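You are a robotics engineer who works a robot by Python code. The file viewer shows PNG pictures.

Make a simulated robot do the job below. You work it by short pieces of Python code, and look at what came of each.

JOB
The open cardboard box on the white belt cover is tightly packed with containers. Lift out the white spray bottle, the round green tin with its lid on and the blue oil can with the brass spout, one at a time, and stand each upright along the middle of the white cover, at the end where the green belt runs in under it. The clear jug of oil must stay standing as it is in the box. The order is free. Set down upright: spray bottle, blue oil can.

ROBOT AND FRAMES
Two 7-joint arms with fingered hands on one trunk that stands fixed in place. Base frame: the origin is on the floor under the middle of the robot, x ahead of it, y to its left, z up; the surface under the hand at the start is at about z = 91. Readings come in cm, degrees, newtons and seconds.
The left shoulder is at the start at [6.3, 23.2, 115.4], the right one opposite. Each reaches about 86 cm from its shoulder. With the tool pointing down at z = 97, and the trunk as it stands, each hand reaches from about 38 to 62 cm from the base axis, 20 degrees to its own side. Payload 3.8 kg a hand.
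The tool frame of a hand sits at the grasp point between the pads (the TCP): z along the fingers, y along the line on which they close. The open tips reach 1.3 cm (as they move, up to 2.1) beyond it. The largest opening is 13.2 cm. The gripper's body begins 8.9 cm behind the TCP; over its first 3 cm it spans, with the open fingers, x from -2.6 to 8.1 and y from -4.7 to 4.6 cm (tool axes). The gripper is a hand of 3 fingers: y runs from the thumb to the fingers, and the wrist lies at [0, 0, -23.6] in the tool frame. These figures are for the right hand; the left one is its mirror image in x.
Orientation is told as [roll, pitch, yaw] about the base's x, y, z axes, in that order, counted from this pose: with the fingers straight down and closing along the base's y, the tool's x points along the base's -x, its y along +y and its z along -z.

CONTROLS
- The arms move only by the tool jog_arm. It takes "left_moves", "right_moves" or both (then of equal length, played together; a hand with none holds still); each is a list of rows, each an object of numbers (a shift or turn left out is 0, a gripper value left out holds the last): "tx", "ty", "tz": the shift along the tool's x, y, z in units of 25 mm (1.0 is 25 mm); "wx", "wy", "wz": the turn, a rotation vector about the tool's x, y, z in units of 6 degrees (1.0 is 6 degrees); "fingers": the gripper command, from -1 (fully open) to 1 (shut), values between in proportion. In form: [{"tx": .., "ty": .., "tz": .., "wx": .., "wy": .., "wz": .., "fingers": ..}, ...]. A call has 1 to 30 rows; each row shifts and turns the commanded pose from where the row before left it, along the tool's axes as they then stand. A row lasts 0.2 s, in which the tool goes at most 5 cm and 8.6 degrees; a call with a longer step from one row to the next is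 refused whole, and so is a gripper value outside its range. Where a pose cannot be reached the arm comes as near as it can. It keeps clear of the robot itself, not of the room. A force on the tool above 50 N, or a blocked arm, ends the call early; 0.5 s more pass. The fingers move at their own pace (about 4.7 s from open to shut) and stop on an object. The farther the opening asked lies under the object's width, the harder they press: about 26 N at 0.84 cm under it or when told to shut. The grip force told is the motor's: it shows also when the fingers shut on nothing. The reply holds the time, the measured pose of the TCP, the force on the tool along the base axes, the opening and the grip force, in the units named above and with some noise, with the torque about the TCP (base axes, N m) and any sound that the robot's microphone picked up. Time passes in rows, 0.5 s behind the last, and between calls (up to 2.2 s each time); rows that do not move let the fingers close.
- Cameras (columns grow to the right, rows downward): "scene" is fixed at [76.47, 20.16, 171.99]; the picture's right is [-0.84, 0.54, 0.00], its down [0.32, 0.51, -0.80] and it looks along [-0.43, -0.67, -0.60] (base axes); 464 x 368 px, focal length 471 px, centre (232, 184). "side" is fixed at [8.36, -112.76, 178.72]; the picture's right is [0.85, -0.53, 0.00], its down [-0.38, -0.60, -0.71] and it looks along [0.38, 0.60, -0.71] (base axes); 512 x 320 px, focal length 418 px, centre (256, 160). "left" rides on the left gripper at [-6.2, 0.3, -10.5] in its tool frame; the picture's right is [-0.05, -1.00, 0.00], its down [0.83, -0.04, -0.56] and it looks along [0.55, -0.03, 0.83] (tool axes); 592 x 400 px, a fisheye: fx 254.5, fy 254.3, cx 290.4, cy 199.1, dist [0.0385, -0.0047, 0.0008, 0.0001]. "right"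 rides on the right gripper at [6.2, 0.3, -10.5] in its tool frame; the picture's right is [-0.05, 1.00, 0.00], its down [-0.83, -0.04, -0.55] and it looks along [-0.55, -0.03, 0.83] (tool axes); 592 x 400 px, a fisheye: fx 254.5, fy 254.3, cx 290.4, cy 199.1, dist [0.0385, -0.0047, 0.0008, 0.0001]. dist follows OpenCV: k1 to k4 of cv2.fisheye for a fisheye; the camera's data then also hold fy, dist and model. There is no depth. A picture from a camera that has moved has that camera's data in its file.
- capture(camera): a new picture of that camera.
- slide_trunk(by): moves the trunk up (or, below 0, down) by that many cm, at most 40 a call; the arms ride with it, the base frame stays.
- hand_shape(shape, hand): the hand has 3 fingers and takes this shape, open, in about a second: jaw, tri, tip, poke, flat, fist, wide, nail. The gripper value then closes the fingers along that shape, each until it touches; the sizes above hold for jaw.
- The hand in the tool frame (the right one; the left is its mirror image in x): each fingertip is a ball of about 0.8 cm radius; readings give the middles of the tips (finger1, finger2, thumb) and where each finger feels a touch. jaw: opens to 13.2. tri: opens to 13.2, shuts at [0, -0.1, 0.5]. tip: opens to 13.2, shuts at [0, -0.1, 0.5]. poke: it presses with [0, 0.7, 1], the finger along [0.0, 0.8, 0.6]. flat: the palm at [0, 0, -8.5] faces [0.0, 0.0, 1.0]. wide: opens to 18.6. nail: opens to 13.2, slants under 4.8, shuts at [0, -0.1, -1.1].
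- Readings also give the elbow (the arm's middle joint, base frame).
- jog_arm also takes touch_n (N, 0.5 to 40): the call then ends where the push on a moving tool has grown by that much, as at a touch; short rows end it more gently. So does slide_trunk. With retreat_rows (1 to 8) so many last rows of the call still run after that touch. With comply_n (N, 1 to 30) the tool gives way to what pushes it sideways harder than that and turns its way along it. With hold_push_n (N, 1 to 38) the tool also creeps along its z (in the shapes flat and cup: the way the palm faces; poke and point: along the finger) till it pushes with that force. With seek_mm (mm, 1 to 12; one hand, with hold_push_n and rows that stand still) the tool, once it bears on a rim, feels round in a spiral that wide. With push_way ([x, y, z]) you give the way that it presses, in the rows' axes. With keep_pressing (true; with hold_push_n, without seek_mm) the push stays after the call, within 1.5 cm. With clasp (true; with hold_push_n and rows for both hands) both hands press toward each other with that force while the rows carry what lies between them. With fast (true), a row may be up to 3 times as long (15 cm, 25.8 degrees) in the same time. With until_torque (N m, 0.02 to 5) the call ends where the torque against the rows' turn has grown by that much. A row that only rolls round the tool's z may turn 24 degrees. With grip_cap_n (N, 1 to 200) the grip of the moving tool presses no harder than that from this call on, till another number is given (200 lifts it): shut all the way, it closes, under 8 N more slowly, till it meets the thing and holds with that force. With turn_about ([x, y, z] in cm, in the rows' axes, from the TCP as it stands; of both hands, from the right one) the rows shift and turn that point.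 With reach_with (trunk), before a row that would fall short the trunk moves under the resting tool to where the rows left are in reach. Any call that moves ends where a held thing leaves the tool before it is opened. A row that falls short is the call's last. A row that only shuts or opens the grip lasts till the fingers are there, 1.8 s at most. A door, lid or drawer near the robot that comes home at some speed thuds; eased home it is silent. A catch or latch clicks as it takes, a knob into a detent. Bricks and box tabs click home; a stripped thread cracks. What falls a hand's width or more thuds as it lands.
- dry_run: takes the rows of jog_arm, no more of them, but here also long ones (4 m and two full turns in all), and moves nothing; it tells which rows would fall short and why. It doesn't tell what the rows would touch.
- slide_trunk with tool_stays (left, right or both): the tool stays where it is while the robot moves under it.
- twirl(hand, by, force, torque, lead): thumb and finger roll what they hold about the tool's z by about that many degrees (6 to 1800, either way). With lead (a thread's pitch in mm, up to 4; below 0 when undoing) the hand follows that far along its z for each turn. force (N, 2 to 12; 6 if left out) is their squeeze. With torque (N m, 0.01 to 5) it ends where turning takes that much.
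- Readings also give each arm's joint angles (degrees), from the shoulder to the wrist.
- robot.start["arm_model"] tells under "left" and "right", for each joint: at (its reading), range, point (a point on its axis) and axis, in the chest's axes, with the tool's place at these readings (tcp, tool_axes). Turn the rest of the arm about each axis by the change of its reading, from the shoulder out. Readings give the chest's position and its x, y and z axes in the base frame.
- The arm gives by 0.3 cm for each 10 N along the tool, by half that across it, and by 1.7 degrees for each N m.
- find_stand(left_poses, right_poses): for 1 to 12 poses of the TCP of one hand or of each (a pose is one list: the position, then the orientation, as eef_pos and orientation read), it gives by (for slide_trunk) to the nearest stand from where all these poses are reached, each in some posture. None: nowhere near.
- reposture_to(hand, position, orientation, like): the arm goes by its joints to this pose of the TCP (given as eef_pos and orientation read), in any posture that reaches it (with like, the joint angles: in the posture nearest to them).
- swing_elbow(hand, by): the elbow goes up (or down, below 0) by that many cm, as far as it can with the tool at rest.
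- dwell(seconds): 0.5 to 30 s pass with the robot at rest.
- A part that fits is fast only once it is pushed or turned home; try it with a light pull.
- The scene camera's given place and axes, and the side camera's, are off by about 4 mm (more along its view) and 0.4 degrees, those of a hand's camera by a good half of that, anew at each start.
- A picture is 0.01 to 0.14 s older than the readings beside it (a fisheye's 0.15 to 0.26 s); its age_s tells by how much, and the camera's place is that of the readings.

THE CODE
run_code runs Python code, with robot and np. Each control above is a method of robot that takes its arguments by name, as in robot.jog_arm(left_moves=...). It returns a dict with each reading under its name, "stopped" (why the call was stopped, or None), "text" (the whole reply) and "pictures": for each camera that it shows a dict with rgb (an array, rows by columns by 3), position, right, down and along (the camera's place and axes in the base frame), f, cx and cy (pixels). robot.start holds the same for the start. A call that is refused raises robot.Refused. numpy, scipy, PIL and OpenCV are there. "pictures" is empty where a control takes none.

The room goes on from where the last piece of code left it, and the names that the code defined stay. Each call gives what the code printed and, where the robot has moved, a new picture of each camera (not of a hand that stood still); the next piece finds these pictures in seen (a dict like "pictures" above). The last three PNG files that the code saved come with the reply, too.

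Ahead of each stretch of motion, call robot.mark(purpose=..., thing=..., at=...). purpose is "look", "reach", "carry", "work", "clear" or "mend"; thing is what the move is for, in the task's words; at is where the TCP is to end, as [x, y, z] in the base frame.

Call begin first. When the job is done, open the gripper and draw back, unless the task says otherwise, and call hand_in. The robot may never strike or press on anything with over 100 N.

Request:
begin()

```text
The code runs in /workdir/runs/start0.
t: 0.0
left_eef_pos: [30.06, -4.47, 122.31]
left_orientation: [-0.1, -0.1, 0.0]
left_wrist_force: [0.3, 0.4, -0.2]
left_ft_torque: [-0.01, -0.01, 0.0]
left_opening: 13.21
left_grasp_force: 0.1
left_shape: jaw
left_fingertips: [[-1.21, 7.36, 0.55], [1.11, 7.31, 0.51], [0.06, -7.47, 0.39]]
left_joint angles: [146.4, 38.3, -65.3, 91.7, -48.9, 104.7, 6.2]
left_elbow: [30.99, 23.99, 136.4]
right_eef_pos: [27.78, -34.11, 124.0]
right_orientation: [0.0, -0.1, 0.0]
right_wrist_force: [0.2, -0.8, 0.6]
right_ft_torque: [0.02, -0.02, 0.0]
right_opening: 13.19
right_grasp_force: 0.1
right_shape: jaw
right_fingertips: [[1.19, 7.39, 0.51], [-1.22, 7.5, 0.48], [0.09, -7.51, 0.37]]
right_joint angles: [45.9, 135.1, 11.0, 104.5, -35.6, 110.2, 122.6]
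right_elbow: [3.95, -47.37, 135.2]
trunk travel left (down, up): [-42.8, 5.4]
chest position: [2.15, -0.04, 113.18]
chest axes: [[0.9422, 0.0, -0.3351], [0.0, 1.0, 0.0], [0.3351, 0.0, 0.9422]]
at 0 s; pictures: scene, right, left, side
```

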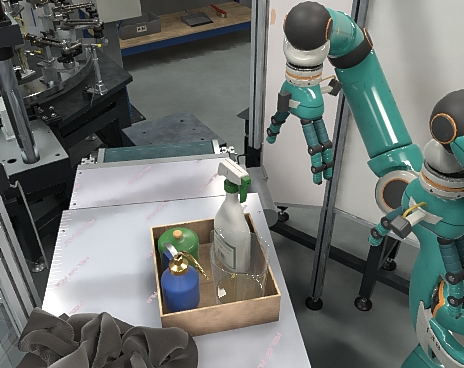

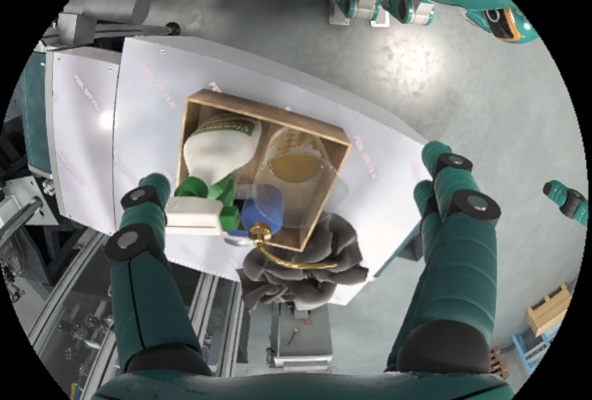

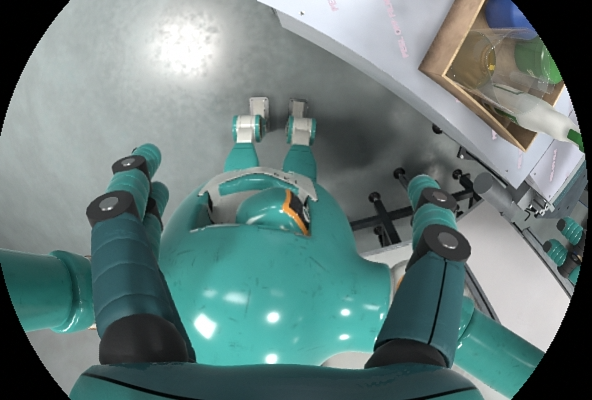

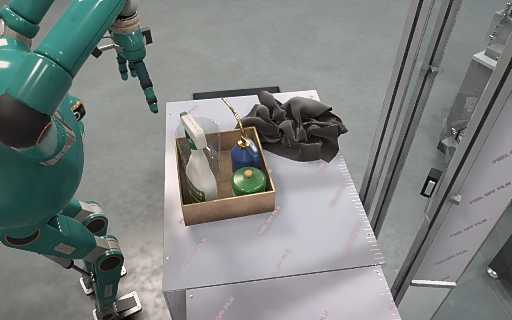

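```python
import numpy as np, cv2
from PIL import Image
S=robot.start
print(S.keys())
for k,p in S['pictures'].items():
    print(k,{a:(b if a!='rgb' else b.shape) for a,b in p.items()})
print(S['arm_model'])
def crop(p,x0,y0,x1,y1,s,name,grid=20):
    im=np.array(Image.fromarray(p['rgb'][y0:y1,x0:x1]).resize(((x1-x0)*s,(y1-y0)*s),Image.BICUBIC))
    if grid:
        for x in range((x0//grid+1)*grid,x1,grid):
            X=int((x-x0+.5)*s); cv2.line(im,(X,0),(X,8),(255,255,0),1); cv2.putText(im,str(x),(X-12,20),0,0.4,(255,255,0),1)
        for y in range((y0//grid+1)*grid,y1,grid):
            Y=int((y-y0+.5)*s); cv2.line(im,(0,Y),(8,Y),(255,255,0),1); cv2.putText(im,str(y),(10,Y+4),0,0.4,(255,255,0),1)
        for x in range((x0//grid+1)*grid,x1,grid):
            for y in range((y0//grid+1)*grid,y1,grid):
                cv2.circle(im,(int((x-x0+.5)*s),int((y-y0+.5)*s)),1,(255,0,0),-1)
    Image.fromarray(im).save(name)
P0=S['pictures']
crop(P0['scene'],130,140,310,350,5,'a.png')
crop(P0['side'],150,80,310,240,6,'b.png')
crop(P0['right'],140,70,380,300,4,'c.png')
```

```text
dict_keys(['stopped', 'text', 't', 'left_eef_pos', 'left_orientation', 'left_wrist_force', 'left_ft_torque', 'left_opening', 'left_grasp_force', 'left_shape', 'left_fingertips', 'left_joint angles', 'left_elbow', 'right_eef_pos', 'right_orientation', 'right_wrist_force', 'right_ft_torque', 'right_opening', 'right_grasp_force', 'right_shape', 'right_fingertips', 'right_joint angles', 'right_elbow', 'trunk travel left (down, up)', 'chest position', 'chest axes', 'pictures', 'arm_model'])
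scene {'position': array([ 76.47,  20.16, 171.99]), 'right': array([-0.8428,  0.5383,  0.    ]), 'down': array([ 0.3245,  0.5081, -0.7978]), 'along': array([-0.4294, -0.6723, -0.6029]), 'f': 471.1, 'cx': 232.0, 'cy': 184.0, 'age_s': 0.104, 'rgb': (368, 464, 3)}
right {'position': array([ 21.32, -33.85, 134.47]), 'right': array([0.0501, 0.9988, 0.0011]), 'down': array([ 0.8303, -0.0423,  0.5558]), 'along': array([ 0.5551, -0.0269, -0.8313]), 'f': 254.5, 'cx': 290.4, 'cy': 199.1, 'fy': 254.3, 'dist': array([ 0.0385, -0.0047,  0.0008,  0.0001]), 'model': 'fisheye', 'age_s': 0.219, 'rgb': (400, 592, 3)}
left {'position': array([ 36.4 ,  -4.04, 132.86]), 'right': array([ 0.0525, -0.9986,  0.0019]), 'down': array([-0.8296, -0.0426,  0.5567]), 'along': array([-0.5558, -0.0307, -0.8308]), 'f': 254.5, 'cx': 290.4, 'cy': 199.1, 'fy': 254.3, 'dist': array([ 0.0385, -0.0047,  0.0008,  0.0001]), 'model': 'fisheye', 'age_s': 0.181, 'rgb': (400, 592, 3)}
side {'position': array([   8.36, -112.76,  178.72]), 'right': array([ 0.846 , -0.5331,  0.    ]), 'down': array([-0.3779, -0.5997, -0.7054]), 'along': array([ 0.3761,  0.5968, -0.7088]), 'f': 418.1, 'cx': 256.0, 'cy': 160.0, 'age_s': 0.104, 'rgb': (320, 512, 3)}
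{'left': {'at': [146.42, 38.33, -65.26, 91.74, -48.95, 104.71, 6.21], 'range': [[-66.0, 170.0], [-23.0, 147.0], [-147.0, 147.0], [2.0, 144.0], [-164.0, 164.0], [-115.0, 115.0], [-172.0, 172.0]], 'point': [[2.0, 17.39, 0.0], [3.13, 23.19, 3.57], [8.12, 24.3, 11.78], [19.26, 24.06, 31.63], [19.03, 15.15, 36.12], [15.33, -4.3, 40.28], [17.17, -4.31, 35.09]], 'axis': [[0.0, -0.9553, -0.2955], [-0.8331, -0.1635, 0.5284], [-0.5159, -0.1149, -0.8489], [0.8401, -0.2616, -0.4751], [0.1831, 0.9614, -0.2056], [0.9368, -0.1071, 0.3332], [-0.335, 0.0013, 0.9422]], 'slides': [False, False, False, False, False, False, False], 'tcp': [23.24, -4.33, 18.01], 'tool_axes': [[-0.9422, -0.001, -0.335], [-0.0005, 1.0, -0.0015], [0.335, -0.0013, -0.9422]]}, 'right': {'at': [45.9, 135.09, 11.04, 104.53, -35.56, 110.25, 122.63], 'range': [[-66.0, 170.0], [-23.0, 147.0], [-147.0, 147.0], [2.0, 144.0], [-164.0, 164.0], [-115.0, 115.0], [-172.0, 172.0]], 'point': [[2.0, -17.39, 0.0], [3.47, -24.11, 0.59], [0.21, -31.34, 6.13], [-5.71, -47.25, 21.29], [-0.27, -44.33, 29.12], [12.43, -34.1, 41.09], [14.28, -34.1, 35.91]], 'axis': [[0.0, -0.9553, 0.2955], [-0.6959, -0.2122, -0.6861], [-0.336, -0.7481, 0.5723], [-0.7562, 0.5765, 0.3096], [0.6279, 0.5059, 0.5915], [-0.508, 0.8421, -0.1811], [0.336, 0.0002, -0.9419]], 'slides': [False, False, False, False, False, False, False], 'tcp': [20.37, -34.09, 18.83], 'tool_axes': [[-0.9419, 0.0, -0.336], [-0.0001, 1.0, 0.0001], [0.336, 0.0002, -0.9419]]}}
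at 0 s; pictures: a.png, b.png, c.png
```

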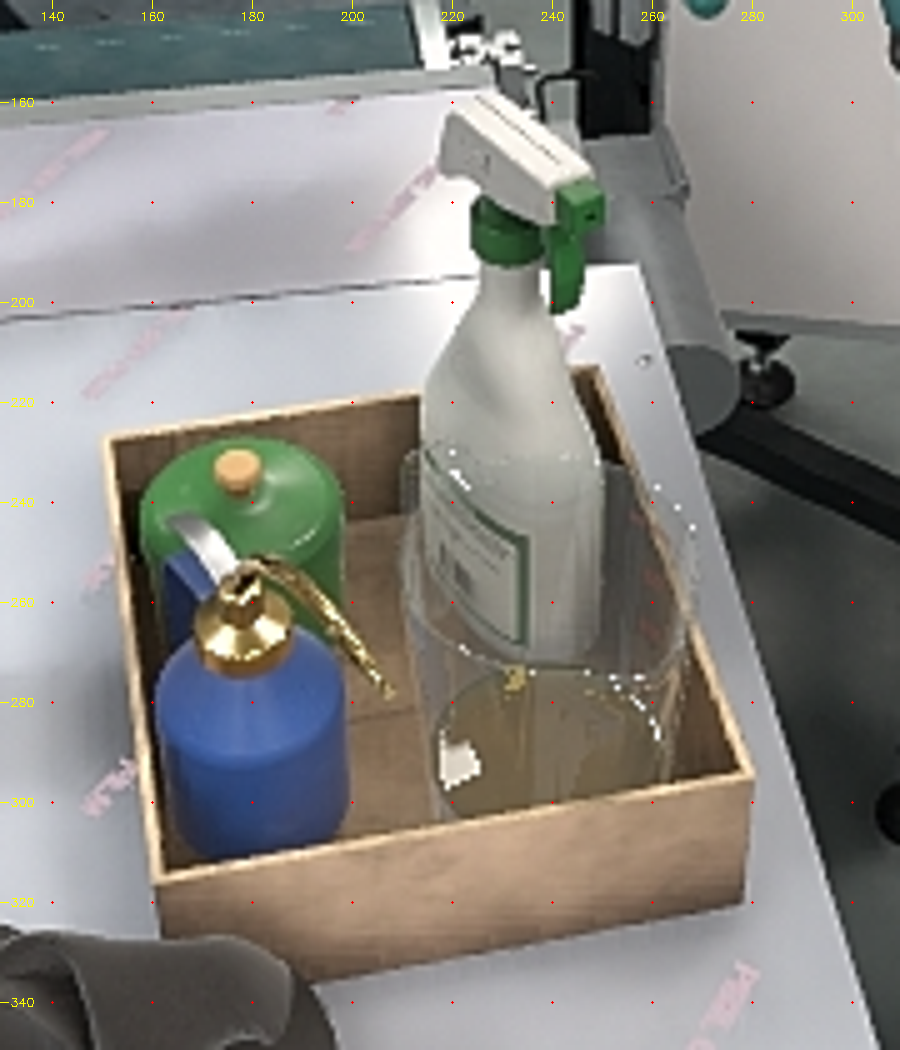

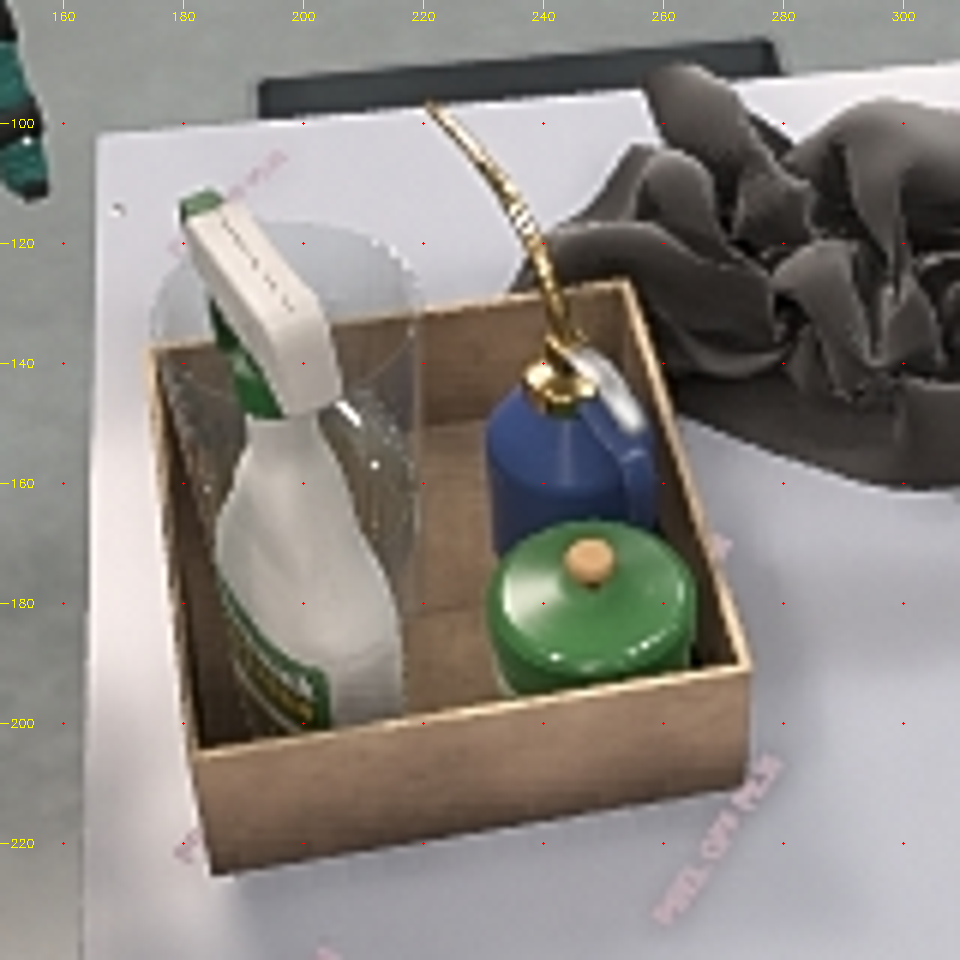

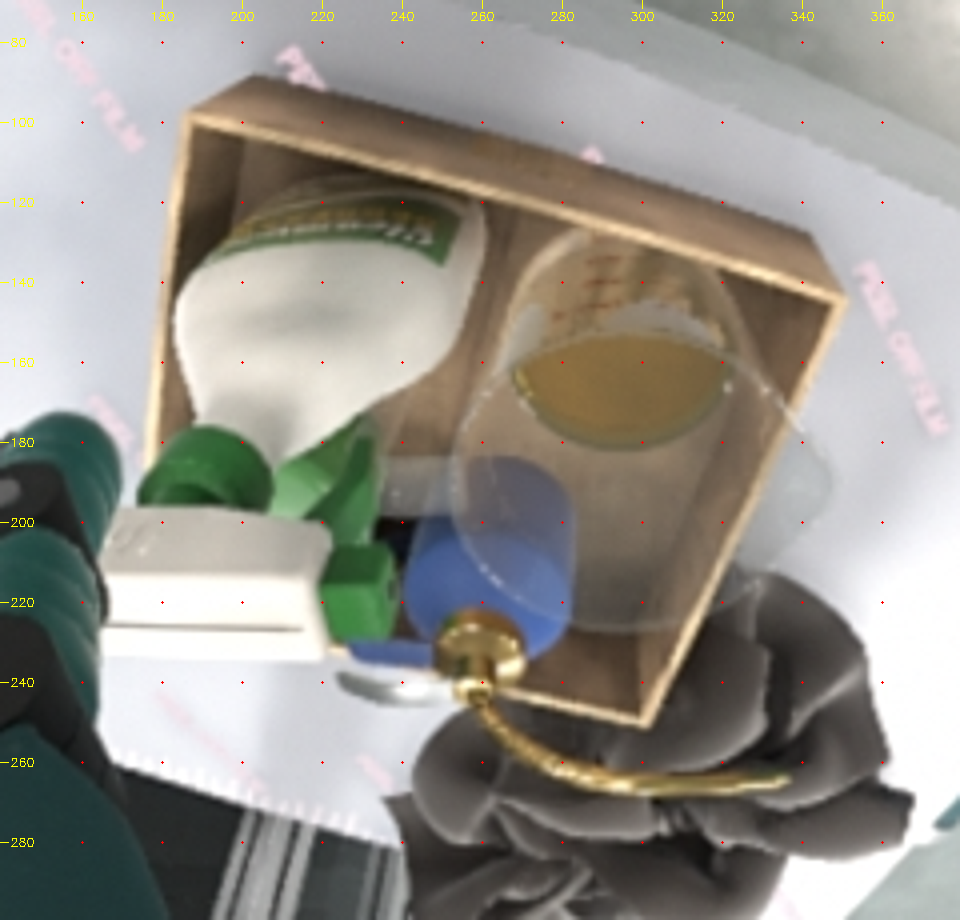

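```python
def ray(p,u,v):
    if p.get('model')=='fisheye':
        K=np.array([[p['f'],0,p['cx']],[0,p['fy'],p['cy']],[0,0,1]])
        xd=(u-p['cx'])/p['f']; yd=(v-p['cy'])/p['fy']; rd=np.hypot(xd,yd); th=rd; k=p['dist']
        for _ in range(20): th=rd/(1+k[0]*th**2+k[1]*th**4+k[2]*th**6+k[3]*th**8)
        c=np.array([np.sin(th)*xd/max(rd,1e-9),np.sin(th)*yd/max(rd,1e-9),np.cos(th)])
    else: c=np.array([(u-p['cx'])/p['f'],(v-p['cy'])/p['f'],1])
    d=c[0]*np.array(p['right'])+c[1]*np.array(p['down'])+c[2]*np.array(p['along'])
    return np.array(p['position'],float),d/np.linalg.norm(d)
def proj(p,X):
    X=np.atleast_2d(np.array(X,float))-p['position']
    c=np.stack([X@p['right'],X@p['down'],X@p['along']],1)
    if p.get('model')=='fisheye':
        r=np.hypot(c[:,0],c[:,1]); th=np.arctan2(r,c[:,2]);k=p['dist']
        td=th*(1+k[0]*th**2+k[1]*th**4+k[2]*th**6+k[3]*th**8)
        return np.stack([p['cx']+p['f']*td*c[:,0]/np.maximum(r,1e-9),p['cy']+p['fy']*td*c[:,1]/np.maximum(r,1e-9)],1)
    return np.stack([p['cx']+p['f']*c[:,0]/c[:,2],p['cy']+p['f']*c[:,1]/c[:,2]],1)
def tri(*obs):
    A=np.zeros((3,3));b=np.zeros(3);R=[]
    for p,u,v in obs:
        o,d=ray(p,u,v);M=np.eye(3)-np.outer(d,d);A+=M;b+=M@o;R.append((o,M))
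    X=np.linalg.solve(A,b)
    return X.round(2),[round(float(np.linalg.norm(M@(X-o))),2) for o,M in R]
def onz(p,u,v,z):
    o,d=ray(p,u,v);return (o+d*(z-o[2])/d[2]).round(2)
sc,sd,rt,lf=P0['scene'],P0['side'],P0['right'],P0['left']
A=lambda x,y:(sc,130+x/5-.5,140+y/5-.5)
B=lambda x,y:(sd,150+x/6-.5,80+y/6-.5)
C=lambda x,y:(rt,140+x/4-.5,70+y/4-.5)
print('box rim near-robot -y',tri(A(597,369),B(197,753),C(188,118)))
print('box rim near-robot +y',tri(A(752,772),B(148,350),C(845,298)))
print('box rim far +y',tri(A(157,880),B(627,283),C(648,724)))
print('box rim far -y',tri(A(105,440),B(750,665)))
print('box bottom near -y',tri(B(213,875),C(252,76)))
print('box bottom near +y',tri(A(741,905),C(808,234)))
print('knob',tri(A(238,468),B(589,560)))
print('spout tip',tri(A(392,695),B(428,103),C(790,780)))
print('oil cap top',tri(A(242,585),B(562,345),C(472,688)))
print('nozzle',tri(A(580,195),B(200,203),C(362,600)))
print('head front top',tri(A(570,182),B(207,212),C(318,630)))
print('head back top',tri(A(470,103),B(295,310),))
crop(sc,20,120,320,368,4,'a.png')
crop(sd,140,70,420,320,4,'b.png')
crop(rt,0,0,220,300,4,'c.png')
```

```text
box rim near-robot -y (array([ 27.2 , -49.19,  98.98]), [0.19, 0.1, 0.26])
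box rim near-robot +y (array([ 35.7 , -25.71,  99.04]), [0.3, 0.06, 0.35])
box rim far +y (array([ 57.6 , -33.64,  98.93]), [0.33, 0.06, 0.28])
box rim far -y (array([ 48.99, -57.25,  99.01]), [0.14, 0.14])
box bottom near -y (array([ 26.86, -49.18,  90.99]), [0.07, 0.07])
box bottom near +y (array([ 35.77, -25.57,  90.95]), [0.27, 0.27])
knob (array([ 45.53, -50.23, 101.07]), [0.23, 0.23])
spout tip (array([ 50.07, -28.54, 109.53]), [0.25, 0.07, 0.2])
oil cap top (array([ 49.85, -40.84, 104.1 ]), [0.36, 0.18, 0.22])
nozzle (array([ 34.55, -39.85, 117.86]), [0.44, 0.19, 0.32])
head front top (array([ 34.64, -40.68, 118.18]), [0.27, 0.32, 0.12])
head back top (array([ 34.9 , -47.59, 118.08]), [0.3, 0.3])
at 0 s; pictures: a.png, b.png, c.png
```

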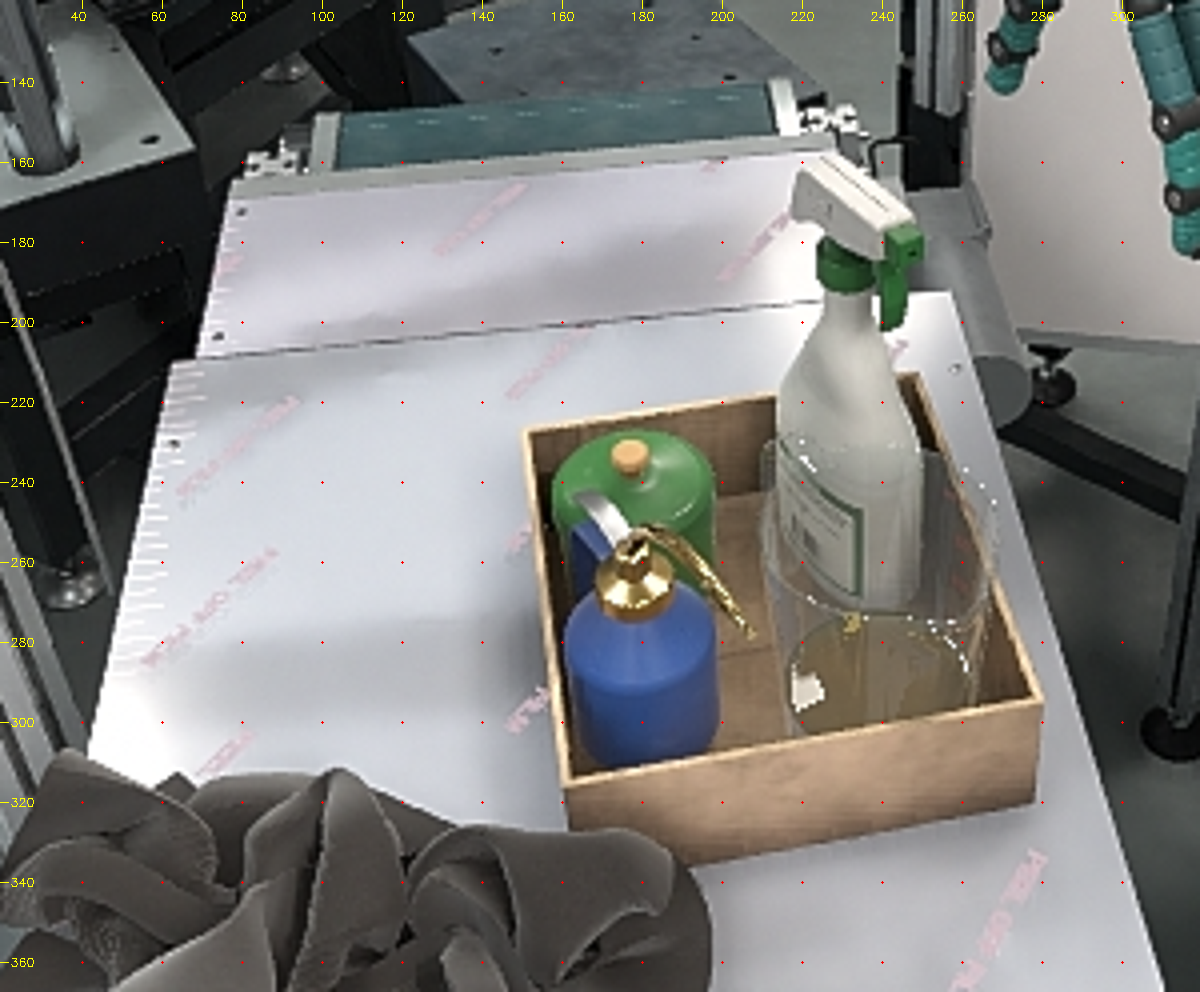

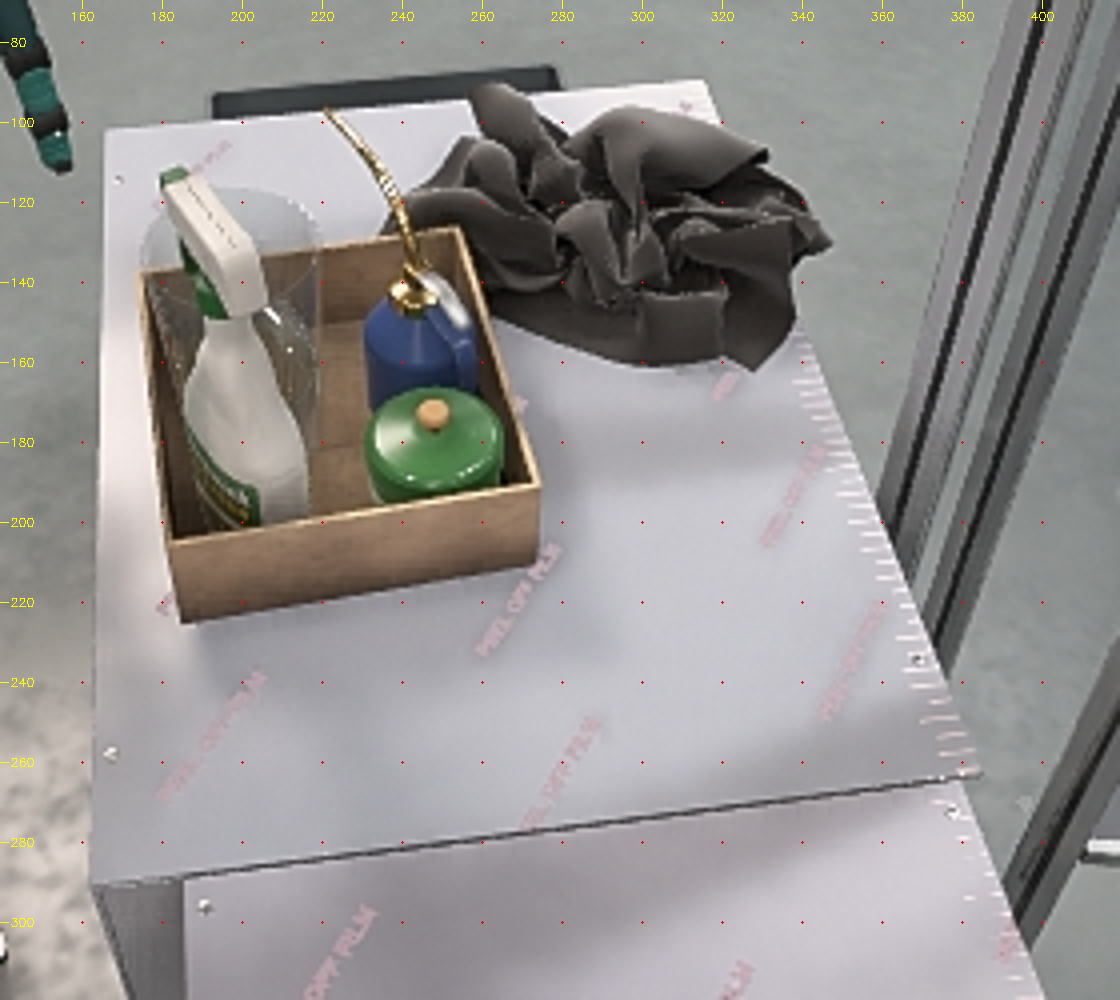

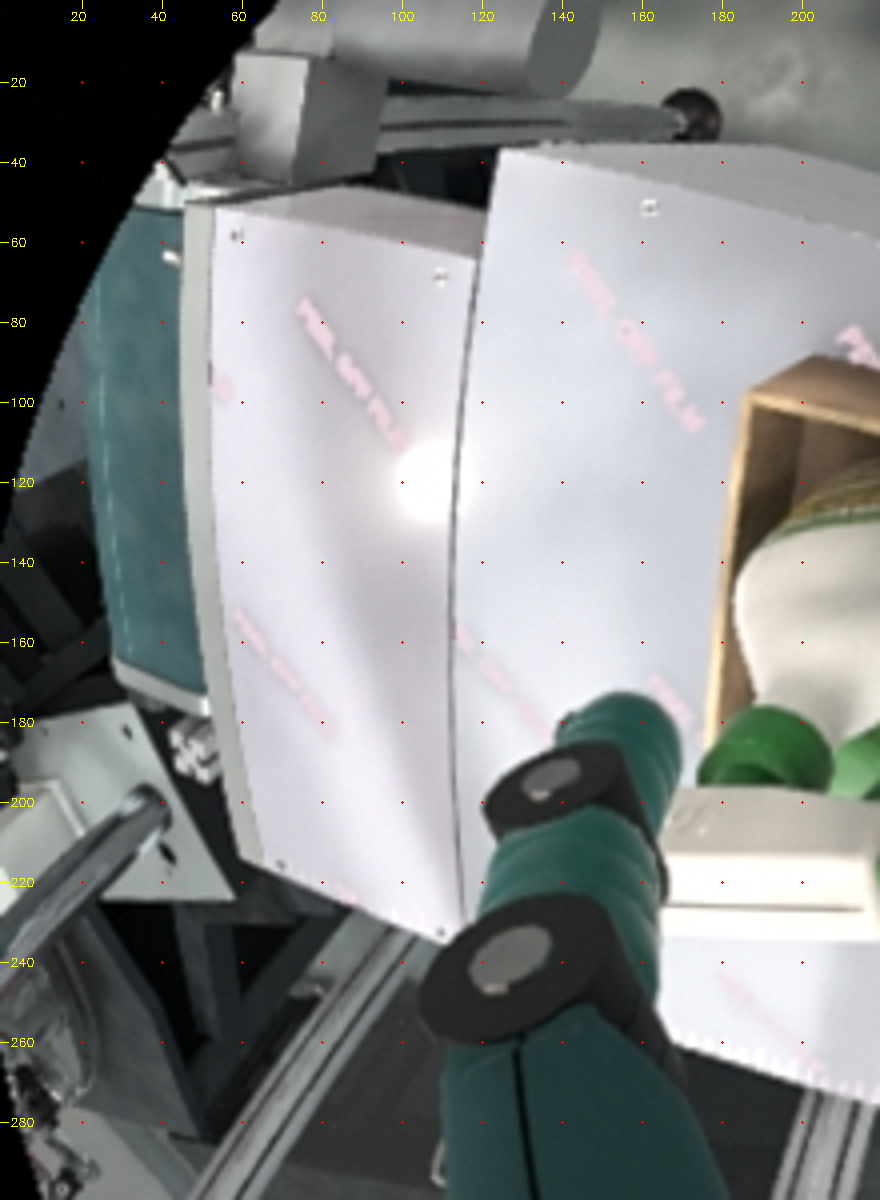

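```python
A2=lambda x,y:(sc,20+x/4-.5,120+y/4-.5)
B2=lambda x,y:(sd,140+x/4-.5,70+y/4-.5)
C2=lambda x,y:(rt,x/4-.5,y/4-.5)
print('main near corner',tri(A2(951,292),B2(91,885),C2(499,149)))
print('main far corner',tri(A2(171,361),B2(984,773)))
print('screw near',tri(A2(955,368),B2(111,752),C2(650,208)))
print('screw far',tri(A2(175,443),B2(918,659)))
print('2nd screw near',tri(B2(205,906),C2(440,276)))
print('2nd screw far',tri(A2(219,336),B2(952,812),C2(441,932)))
print('2nd screw far end',tri(A2(241,211),C2(281,864)))
print('2nd end near',tri(A2(835,149),C2(215,207)))
print('belt end near',tri(A2(768,86),C2(130,205)))
print('belt end far',tri(A2(340,115),C2(113,657)))
print('+y corners',onz(*B2(105,129),91),onz(*B2(703,80),91))
def top(p,z,x0=0,x1=90,y0=-115,y1=5,s=8):
    xs=np.arange(x1,x0,-1/s);ys=np.arange(y1,y0,-1/s)
    X,Y=np.meshgrid(xs,ys,indexing='ij')
    uv=proj(p,np.stack([X.ravel(),Y.ravel(),np.full(X.size,z)],1)).reshape(*X.shape,2).astype(np.float32)
    im=cv2.remap(p['rgb'],uv[...,0],uv[...,1],cv2.INTER_CUBIC)
    for x in range(int(np.ceil(x0/10)*10),x1,10):
        for y in range(int(np.ceil(y0/10)*10),y1,10):
            c=(int((y1-y)*s),int((x1-x)*s));cv2.circle(im,c,2,(255,0,0),-1);cv2.putText(im,f'{x},{y}',c,0,0.35,(255,0,0),1)
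    return im
Image.fromarray(top(sc,91)).save('a.png');Image.fromarray(top(sd,91)).save('b.png');Image.fromarray(top(rt,91)).save('c.png')
```

```text
main near corner (array([ 14.78, -62.88,  90.96]), [0.26, 0.05, 0.26])
main far corner (array([ 62.78, -84.58,  91.07]), [0.23, 0.23])
screw near (array([ 19.3 , -55.72,  91.19]), [0.43, 0.11, 0.33])
screw far (array([ 64.99, -76.45,  91.14]), [0.17, 0.17])
2nd screw near (array([ 19.6 , -67.38,  90.94]), [0.1, 0.1])
2nd screw far (array([ 59.26, -85.45,  90.85]), [0.35, 0.12, 0.29])
2nd screw far end (array([ 53.43, -99.53,  90.35]), [0.34, 0.34])
2nd end near (array([ 11.44, -83.49,  89.82]), [0.35, 0.35])
belt end near (array([   7.06, -100.32,   84.  ]), [1.6, 1.6])
belt end far (array([  38.47, -123.83,   80.59]), [0.19, 0.19])
+y corners [43.72  1.53 91.  ] [ 91.6 -20.2  91. ]
at 0 s; pictures: a.png, b.png, c.png
```

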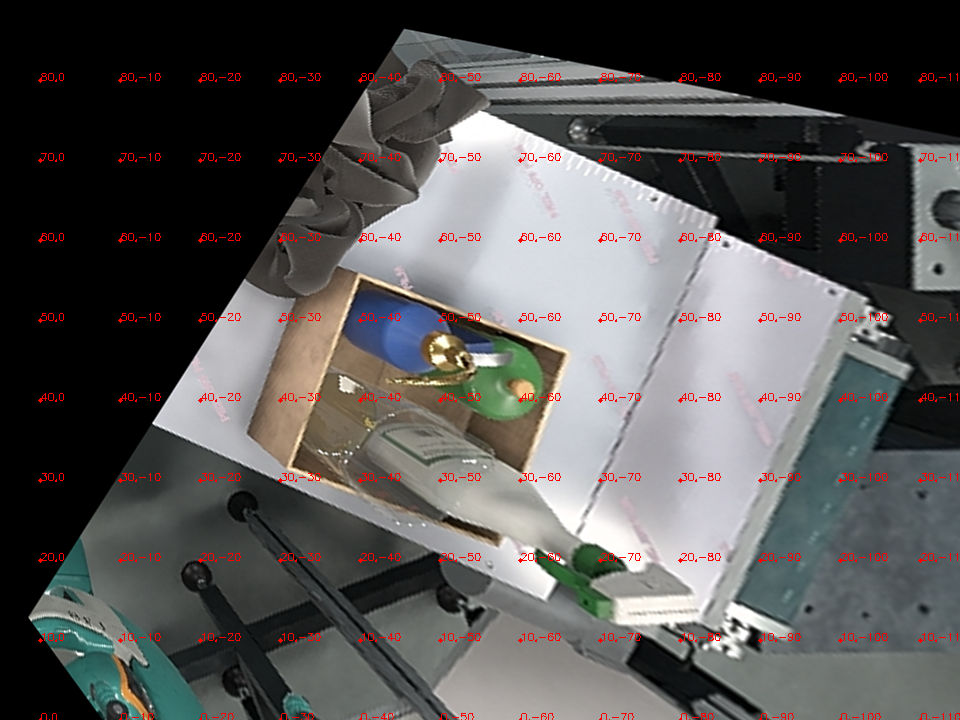

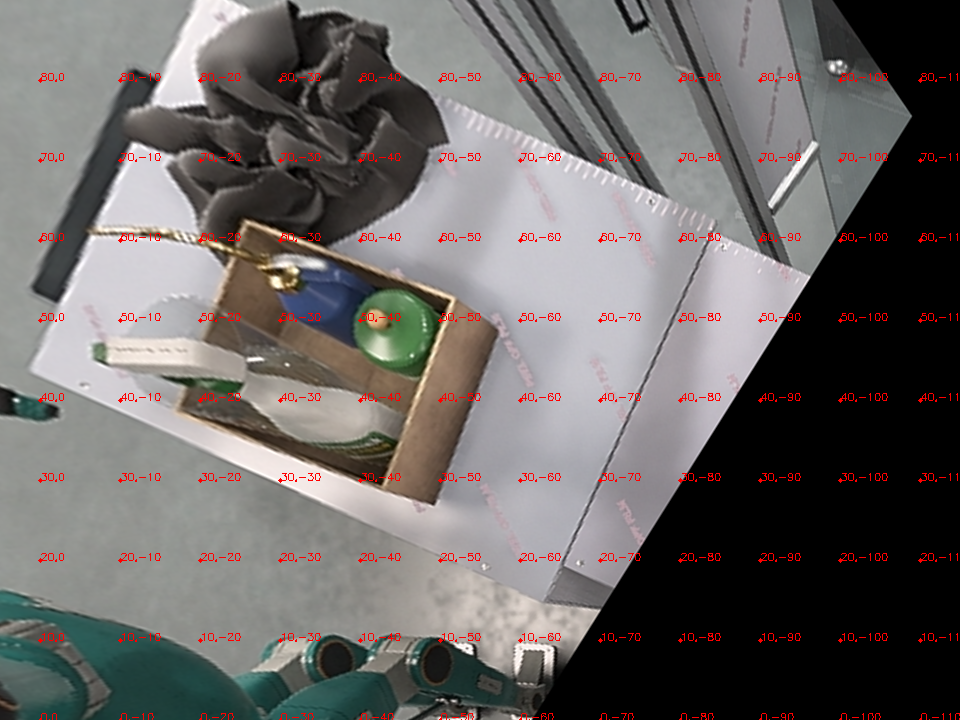

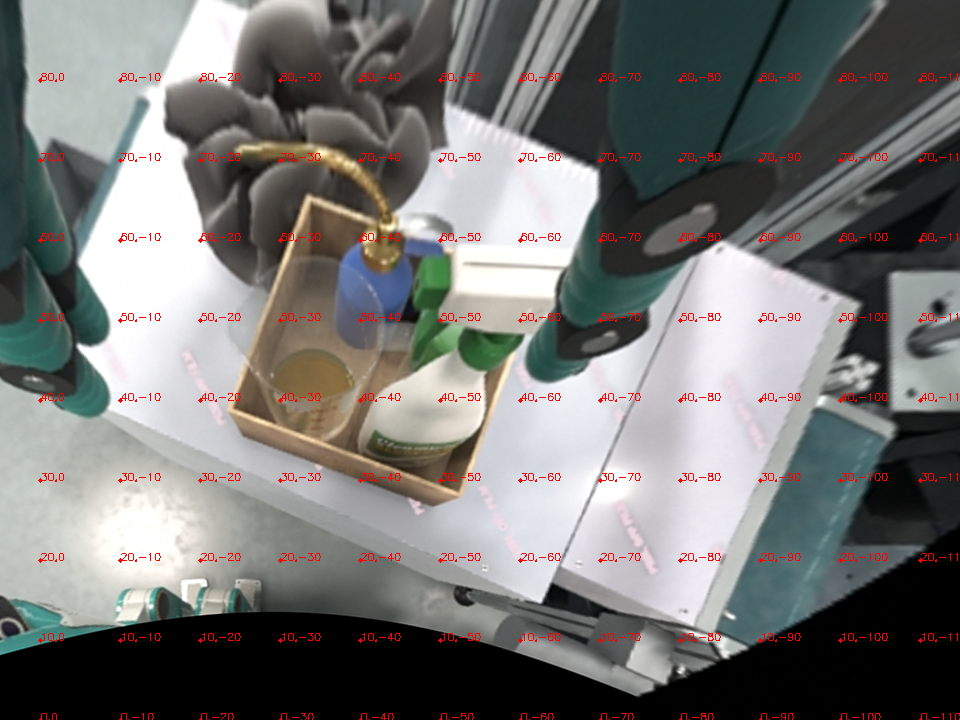

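```python
def avg(cam,n=8):
    ps=[robot.capture(camera=cam)['pictures'][cam] for _ in range(n)]
    p=dict(ps[-1]);p['rgb']=np.mean([q['rgb'].astype(float) for q in ps],0).round().astype(np.uint8)
    for k in ('position','right','down','along'): p[k]=np.mean([q[k] for q in ps],0)
    return p
sc,sd,rt,lf=[avg(c,6) for c in ('scene','side','right','left')]
print(rt['position'],lf['position'])
crop(rt,320,130,480,330,5,'a.png')
crop(lf,400,0,592,240,5,'b.png')
crop(sc,0,0,464,368,3,'c.png',grid=0)
```

```text
[ 21.32 -33.85 134.47] [ 36.4   -4.04 132.86]
at 0 s; pictures: a.png, b.png, c.png
```

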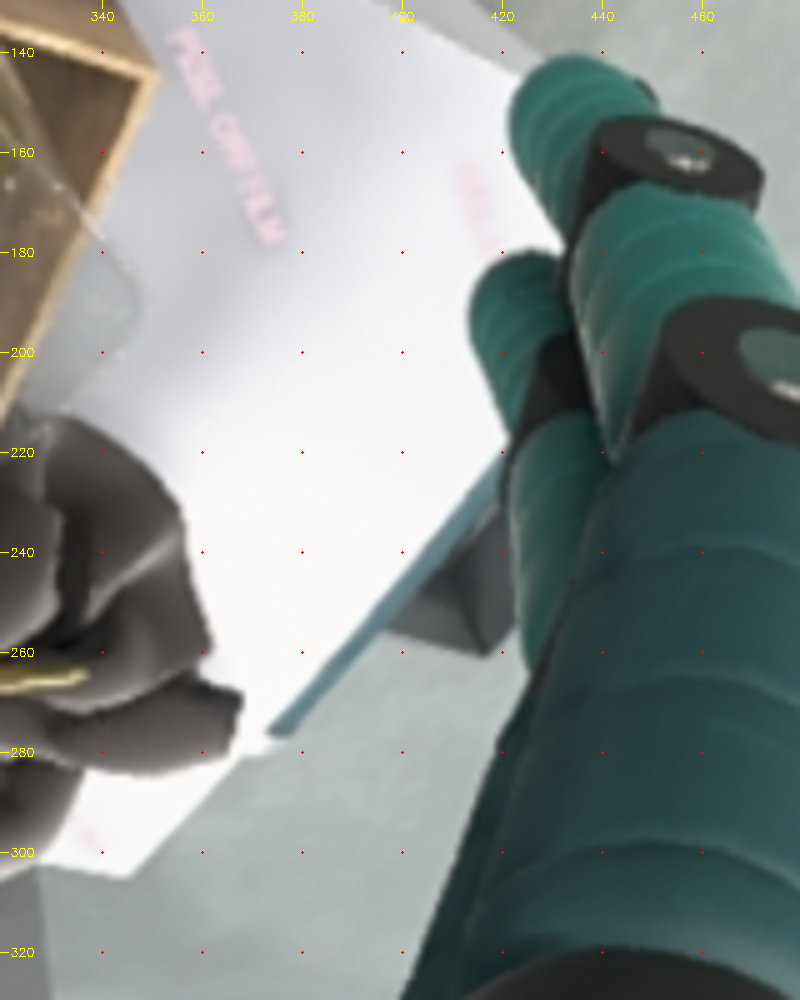

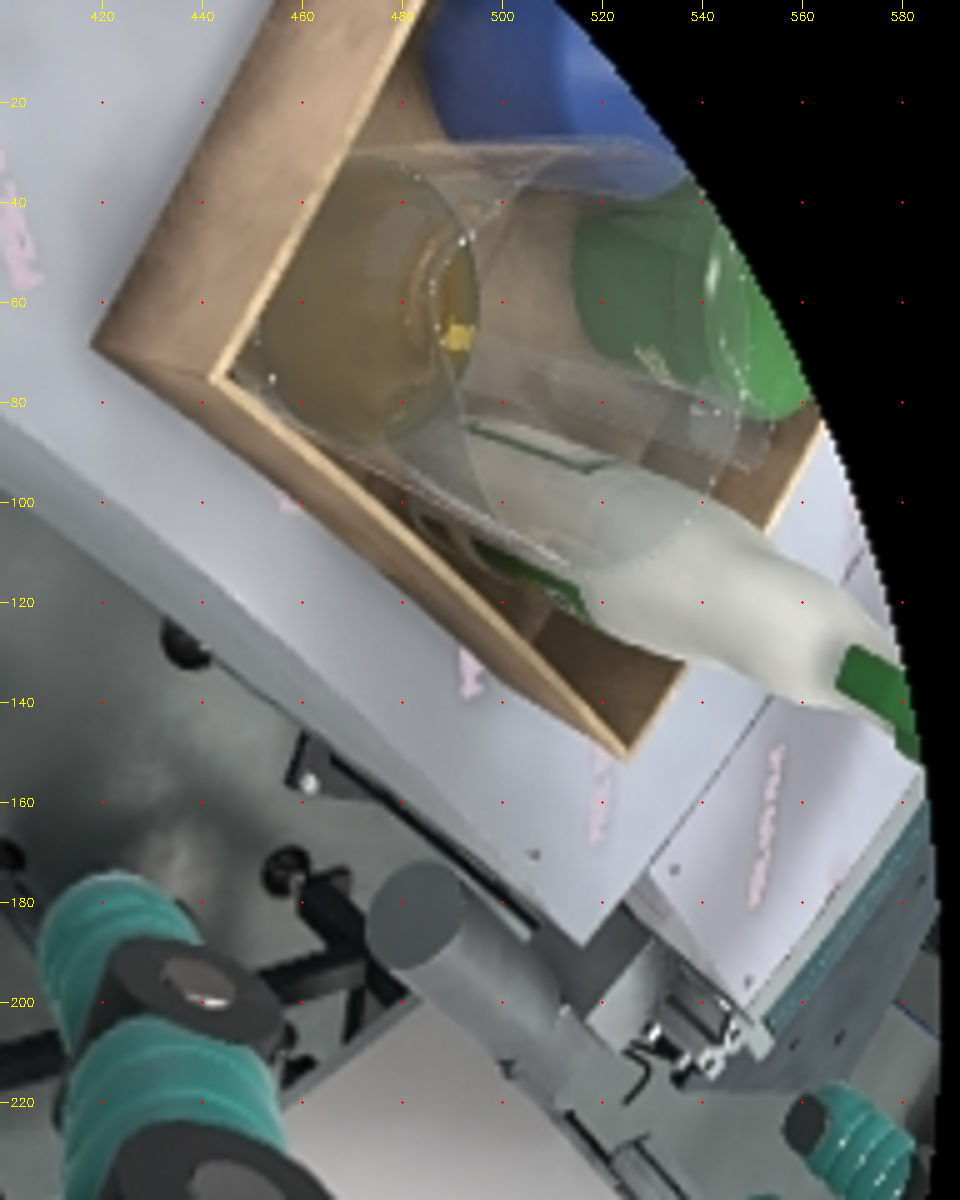

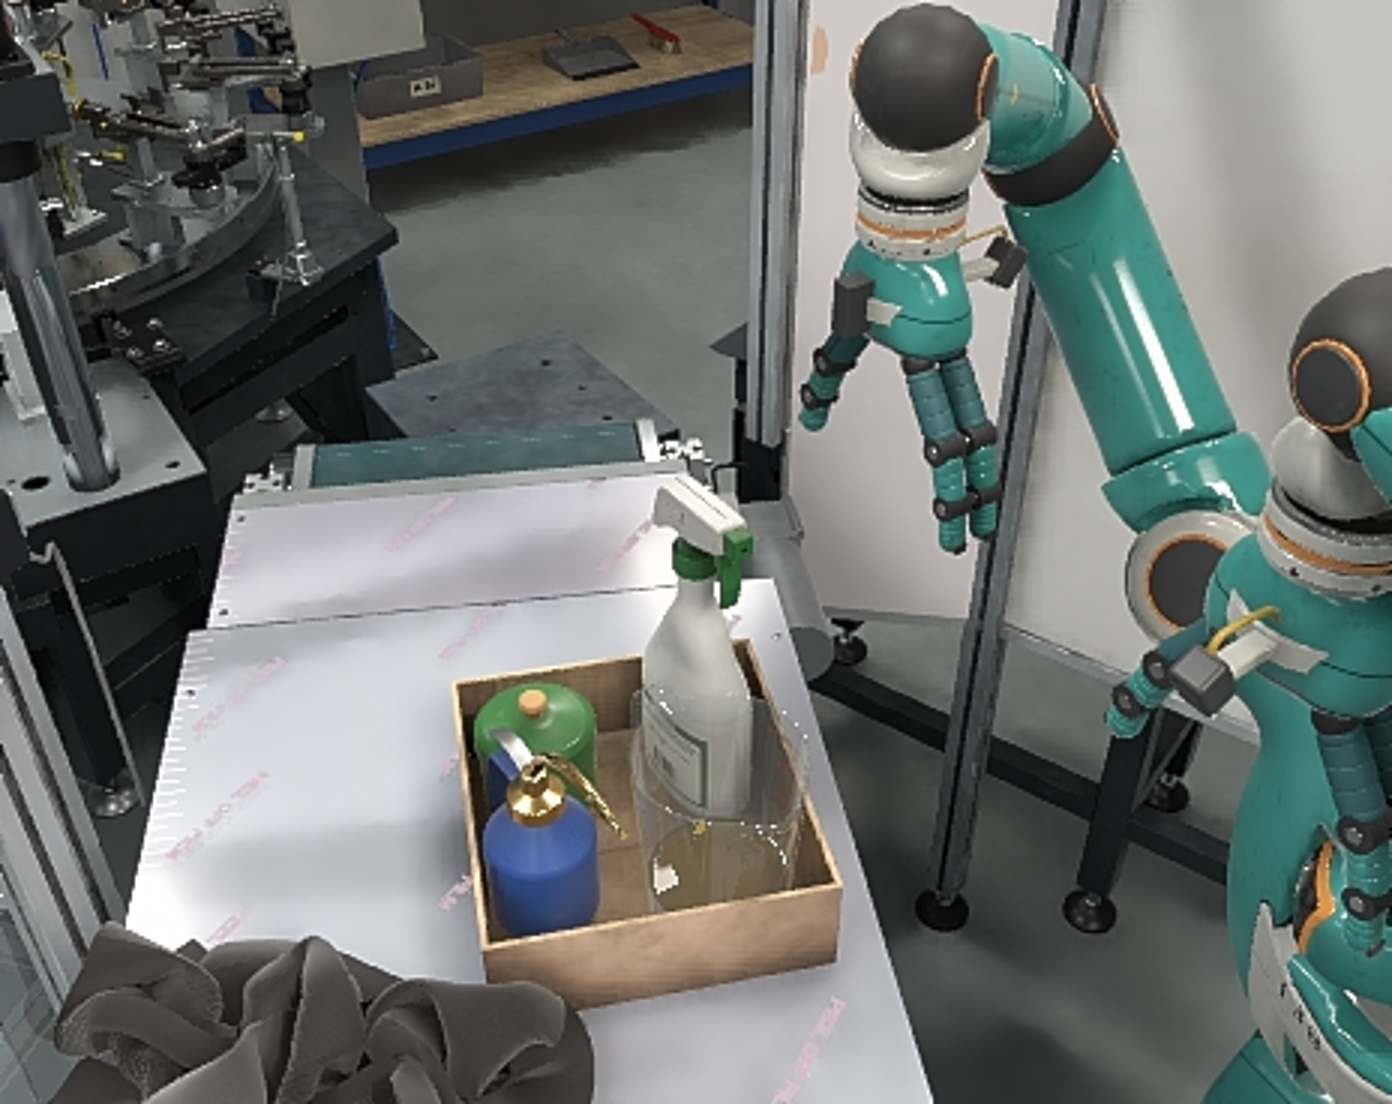

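```python
from scipy.spatial.transform import Rotation as Rot, Slerp
from scipy.optimize import least_squares
cams={'sc':sc,'sd':sd,'rt':rt,'lf':lf}
a=lambda x,y:('sc',130+x/5-.5,140+y/5-.5); b=lambda x,y:('sd',150+x/6-.5,80+y/6-.5); c=lambda x,y:('rt',140+x/4-.5,70+y/4-.5)
a2=lambda x,y:('sc',20+x/4-.5,120+y/4-.5); b2=lambda x,y:('sd',140+x/4-.5,70+y/4-.5); c2=lambda x,y:('rt',x/4-.5,y/4-.5)
l=lambda x,y:('lf',400+x/5-.5,y/5-.5); c3=lambda x,y:('rt',320+x/5-.5,130+y/5-.5)
OBS=[[a(597,369),b(197,753),c(188,118),l(627,755)],
[a(752,772),b(148,350),c(845,298),l(214,378)],
[a(157,880),b(627,283),c(648,724)],
[a(105,440),b(750,665)],
[b(213,875),c(252,76)],
[a(741,905),c(808,234),l(90,346)],
[a(238,468),b(589,560)],
[a(392,695),b(428,103),c(790,780)],
[a2(951,292),b2(91,885),c2(499,149),l(583,946)],
[a2(171,361),b2(984,773)],
[a2(955,368),b2(111,752),c2(650,208),l(535,853)],
[a2(175,443),b2(918,659)],
[b2(205,906),c2(440,276),l(674,869)],
[a2(219,336),b2(952,812),c2(441,932)],
[a2(241,211),c2(281,864)],
[c2(236,235),l(748,982)],
[b2(703,80),c3(130,876)]]
names=list(cams)
def adj(p,d):
    q=dict(p);R=Rot.from_rotvec(np.radians(d[3:])).as_matrix()
    q['position']=p['position']+d[:3]
    for k in('right','down','along'):q[k]=R@p[k]
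    return q
X0=np.array([tri(*[(cams[n],u,v) for n,u,v in o])[0] for o in OBS])
def res(x):
    cs={n:adj(cams[n],x[6*i:6*i+6]) for i,n in enumerate(names)};X=x[24:].reshape(-1,3);r=[]
    for o,P in zip(OBS,X):
        for n,u,v in o:r+=list((proj(cs[n],P)[0]-[u,v])/0.5)
    for i,n in enumerate(names):
        s=1 if i<2 else .6
        r+=list(x[6*i:6*i+3]/(.35*s))+list(x[6*i+3:6*i+6]/(.35*s))
    return np.array(r)
sol=least_squares(res,np.r_[np.zeros(24),X0.ravel()])
print(sol.x[:24].reshape(4,6).round(2));print(sol.x[24:].reshape(-1,3).round(2));print(np.std(sol.fun))
DC={n:sol.x[6*i:6*i+6] for i,n in enumerate(names)};PTS=sol.x[24:].reshape(-1,3)
SC,SD,RT,LF=[adj(cams[n],DC[n]) for n in names]
crop(SC,145,215,225,325,10,'a.png',10)
crop(SD,210,90,290,210,9,'b.png',10)
crop(RT,210,140,350,280,7,'c.png',10)
```

```text
[[ 0.02  0.06 -0.05  0.15  0.16 -0.11]
 [-0.02 -0.03  0.01  0.1   0.11 -0.06]
 [ 0.06  0.03 -0.03 -0.06 -0.1  -0.12]
 [-0.06 -0.04  0.04 -0.02 -0.    0.15]]
[[ 27.07 -49.02  98.98]
 [ 35.66 -25.51  99.04]
 [ 57.48 -33.53  98.95]
 [ 48.8  -57.01  98.86]
 [ 26.85 -49.14  91.14]
 [ 35.68 -25.43  91.01]
 [ 45.37 -49.98 100.94]
 [ 49.99 -28.43 109.56]
 [ 14.64 -62.67  90.99]
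 [ 62.52 -84.4   90.83]
 [ 19.18 -55.5   91.17]
 [ 64.74 -76.27  90.91]
 [ 19.57 -67.31  91.05]
 [ 59.04 -85.28  90.84]
 [ 53.09 -98.77  90.68]
 [ 13.72 -80.03  91.4 ]
 [ 91.57 -20.09  90.85]]
0.332529225209999
at 0 s; pictures: a.png, b.png, c.png
```

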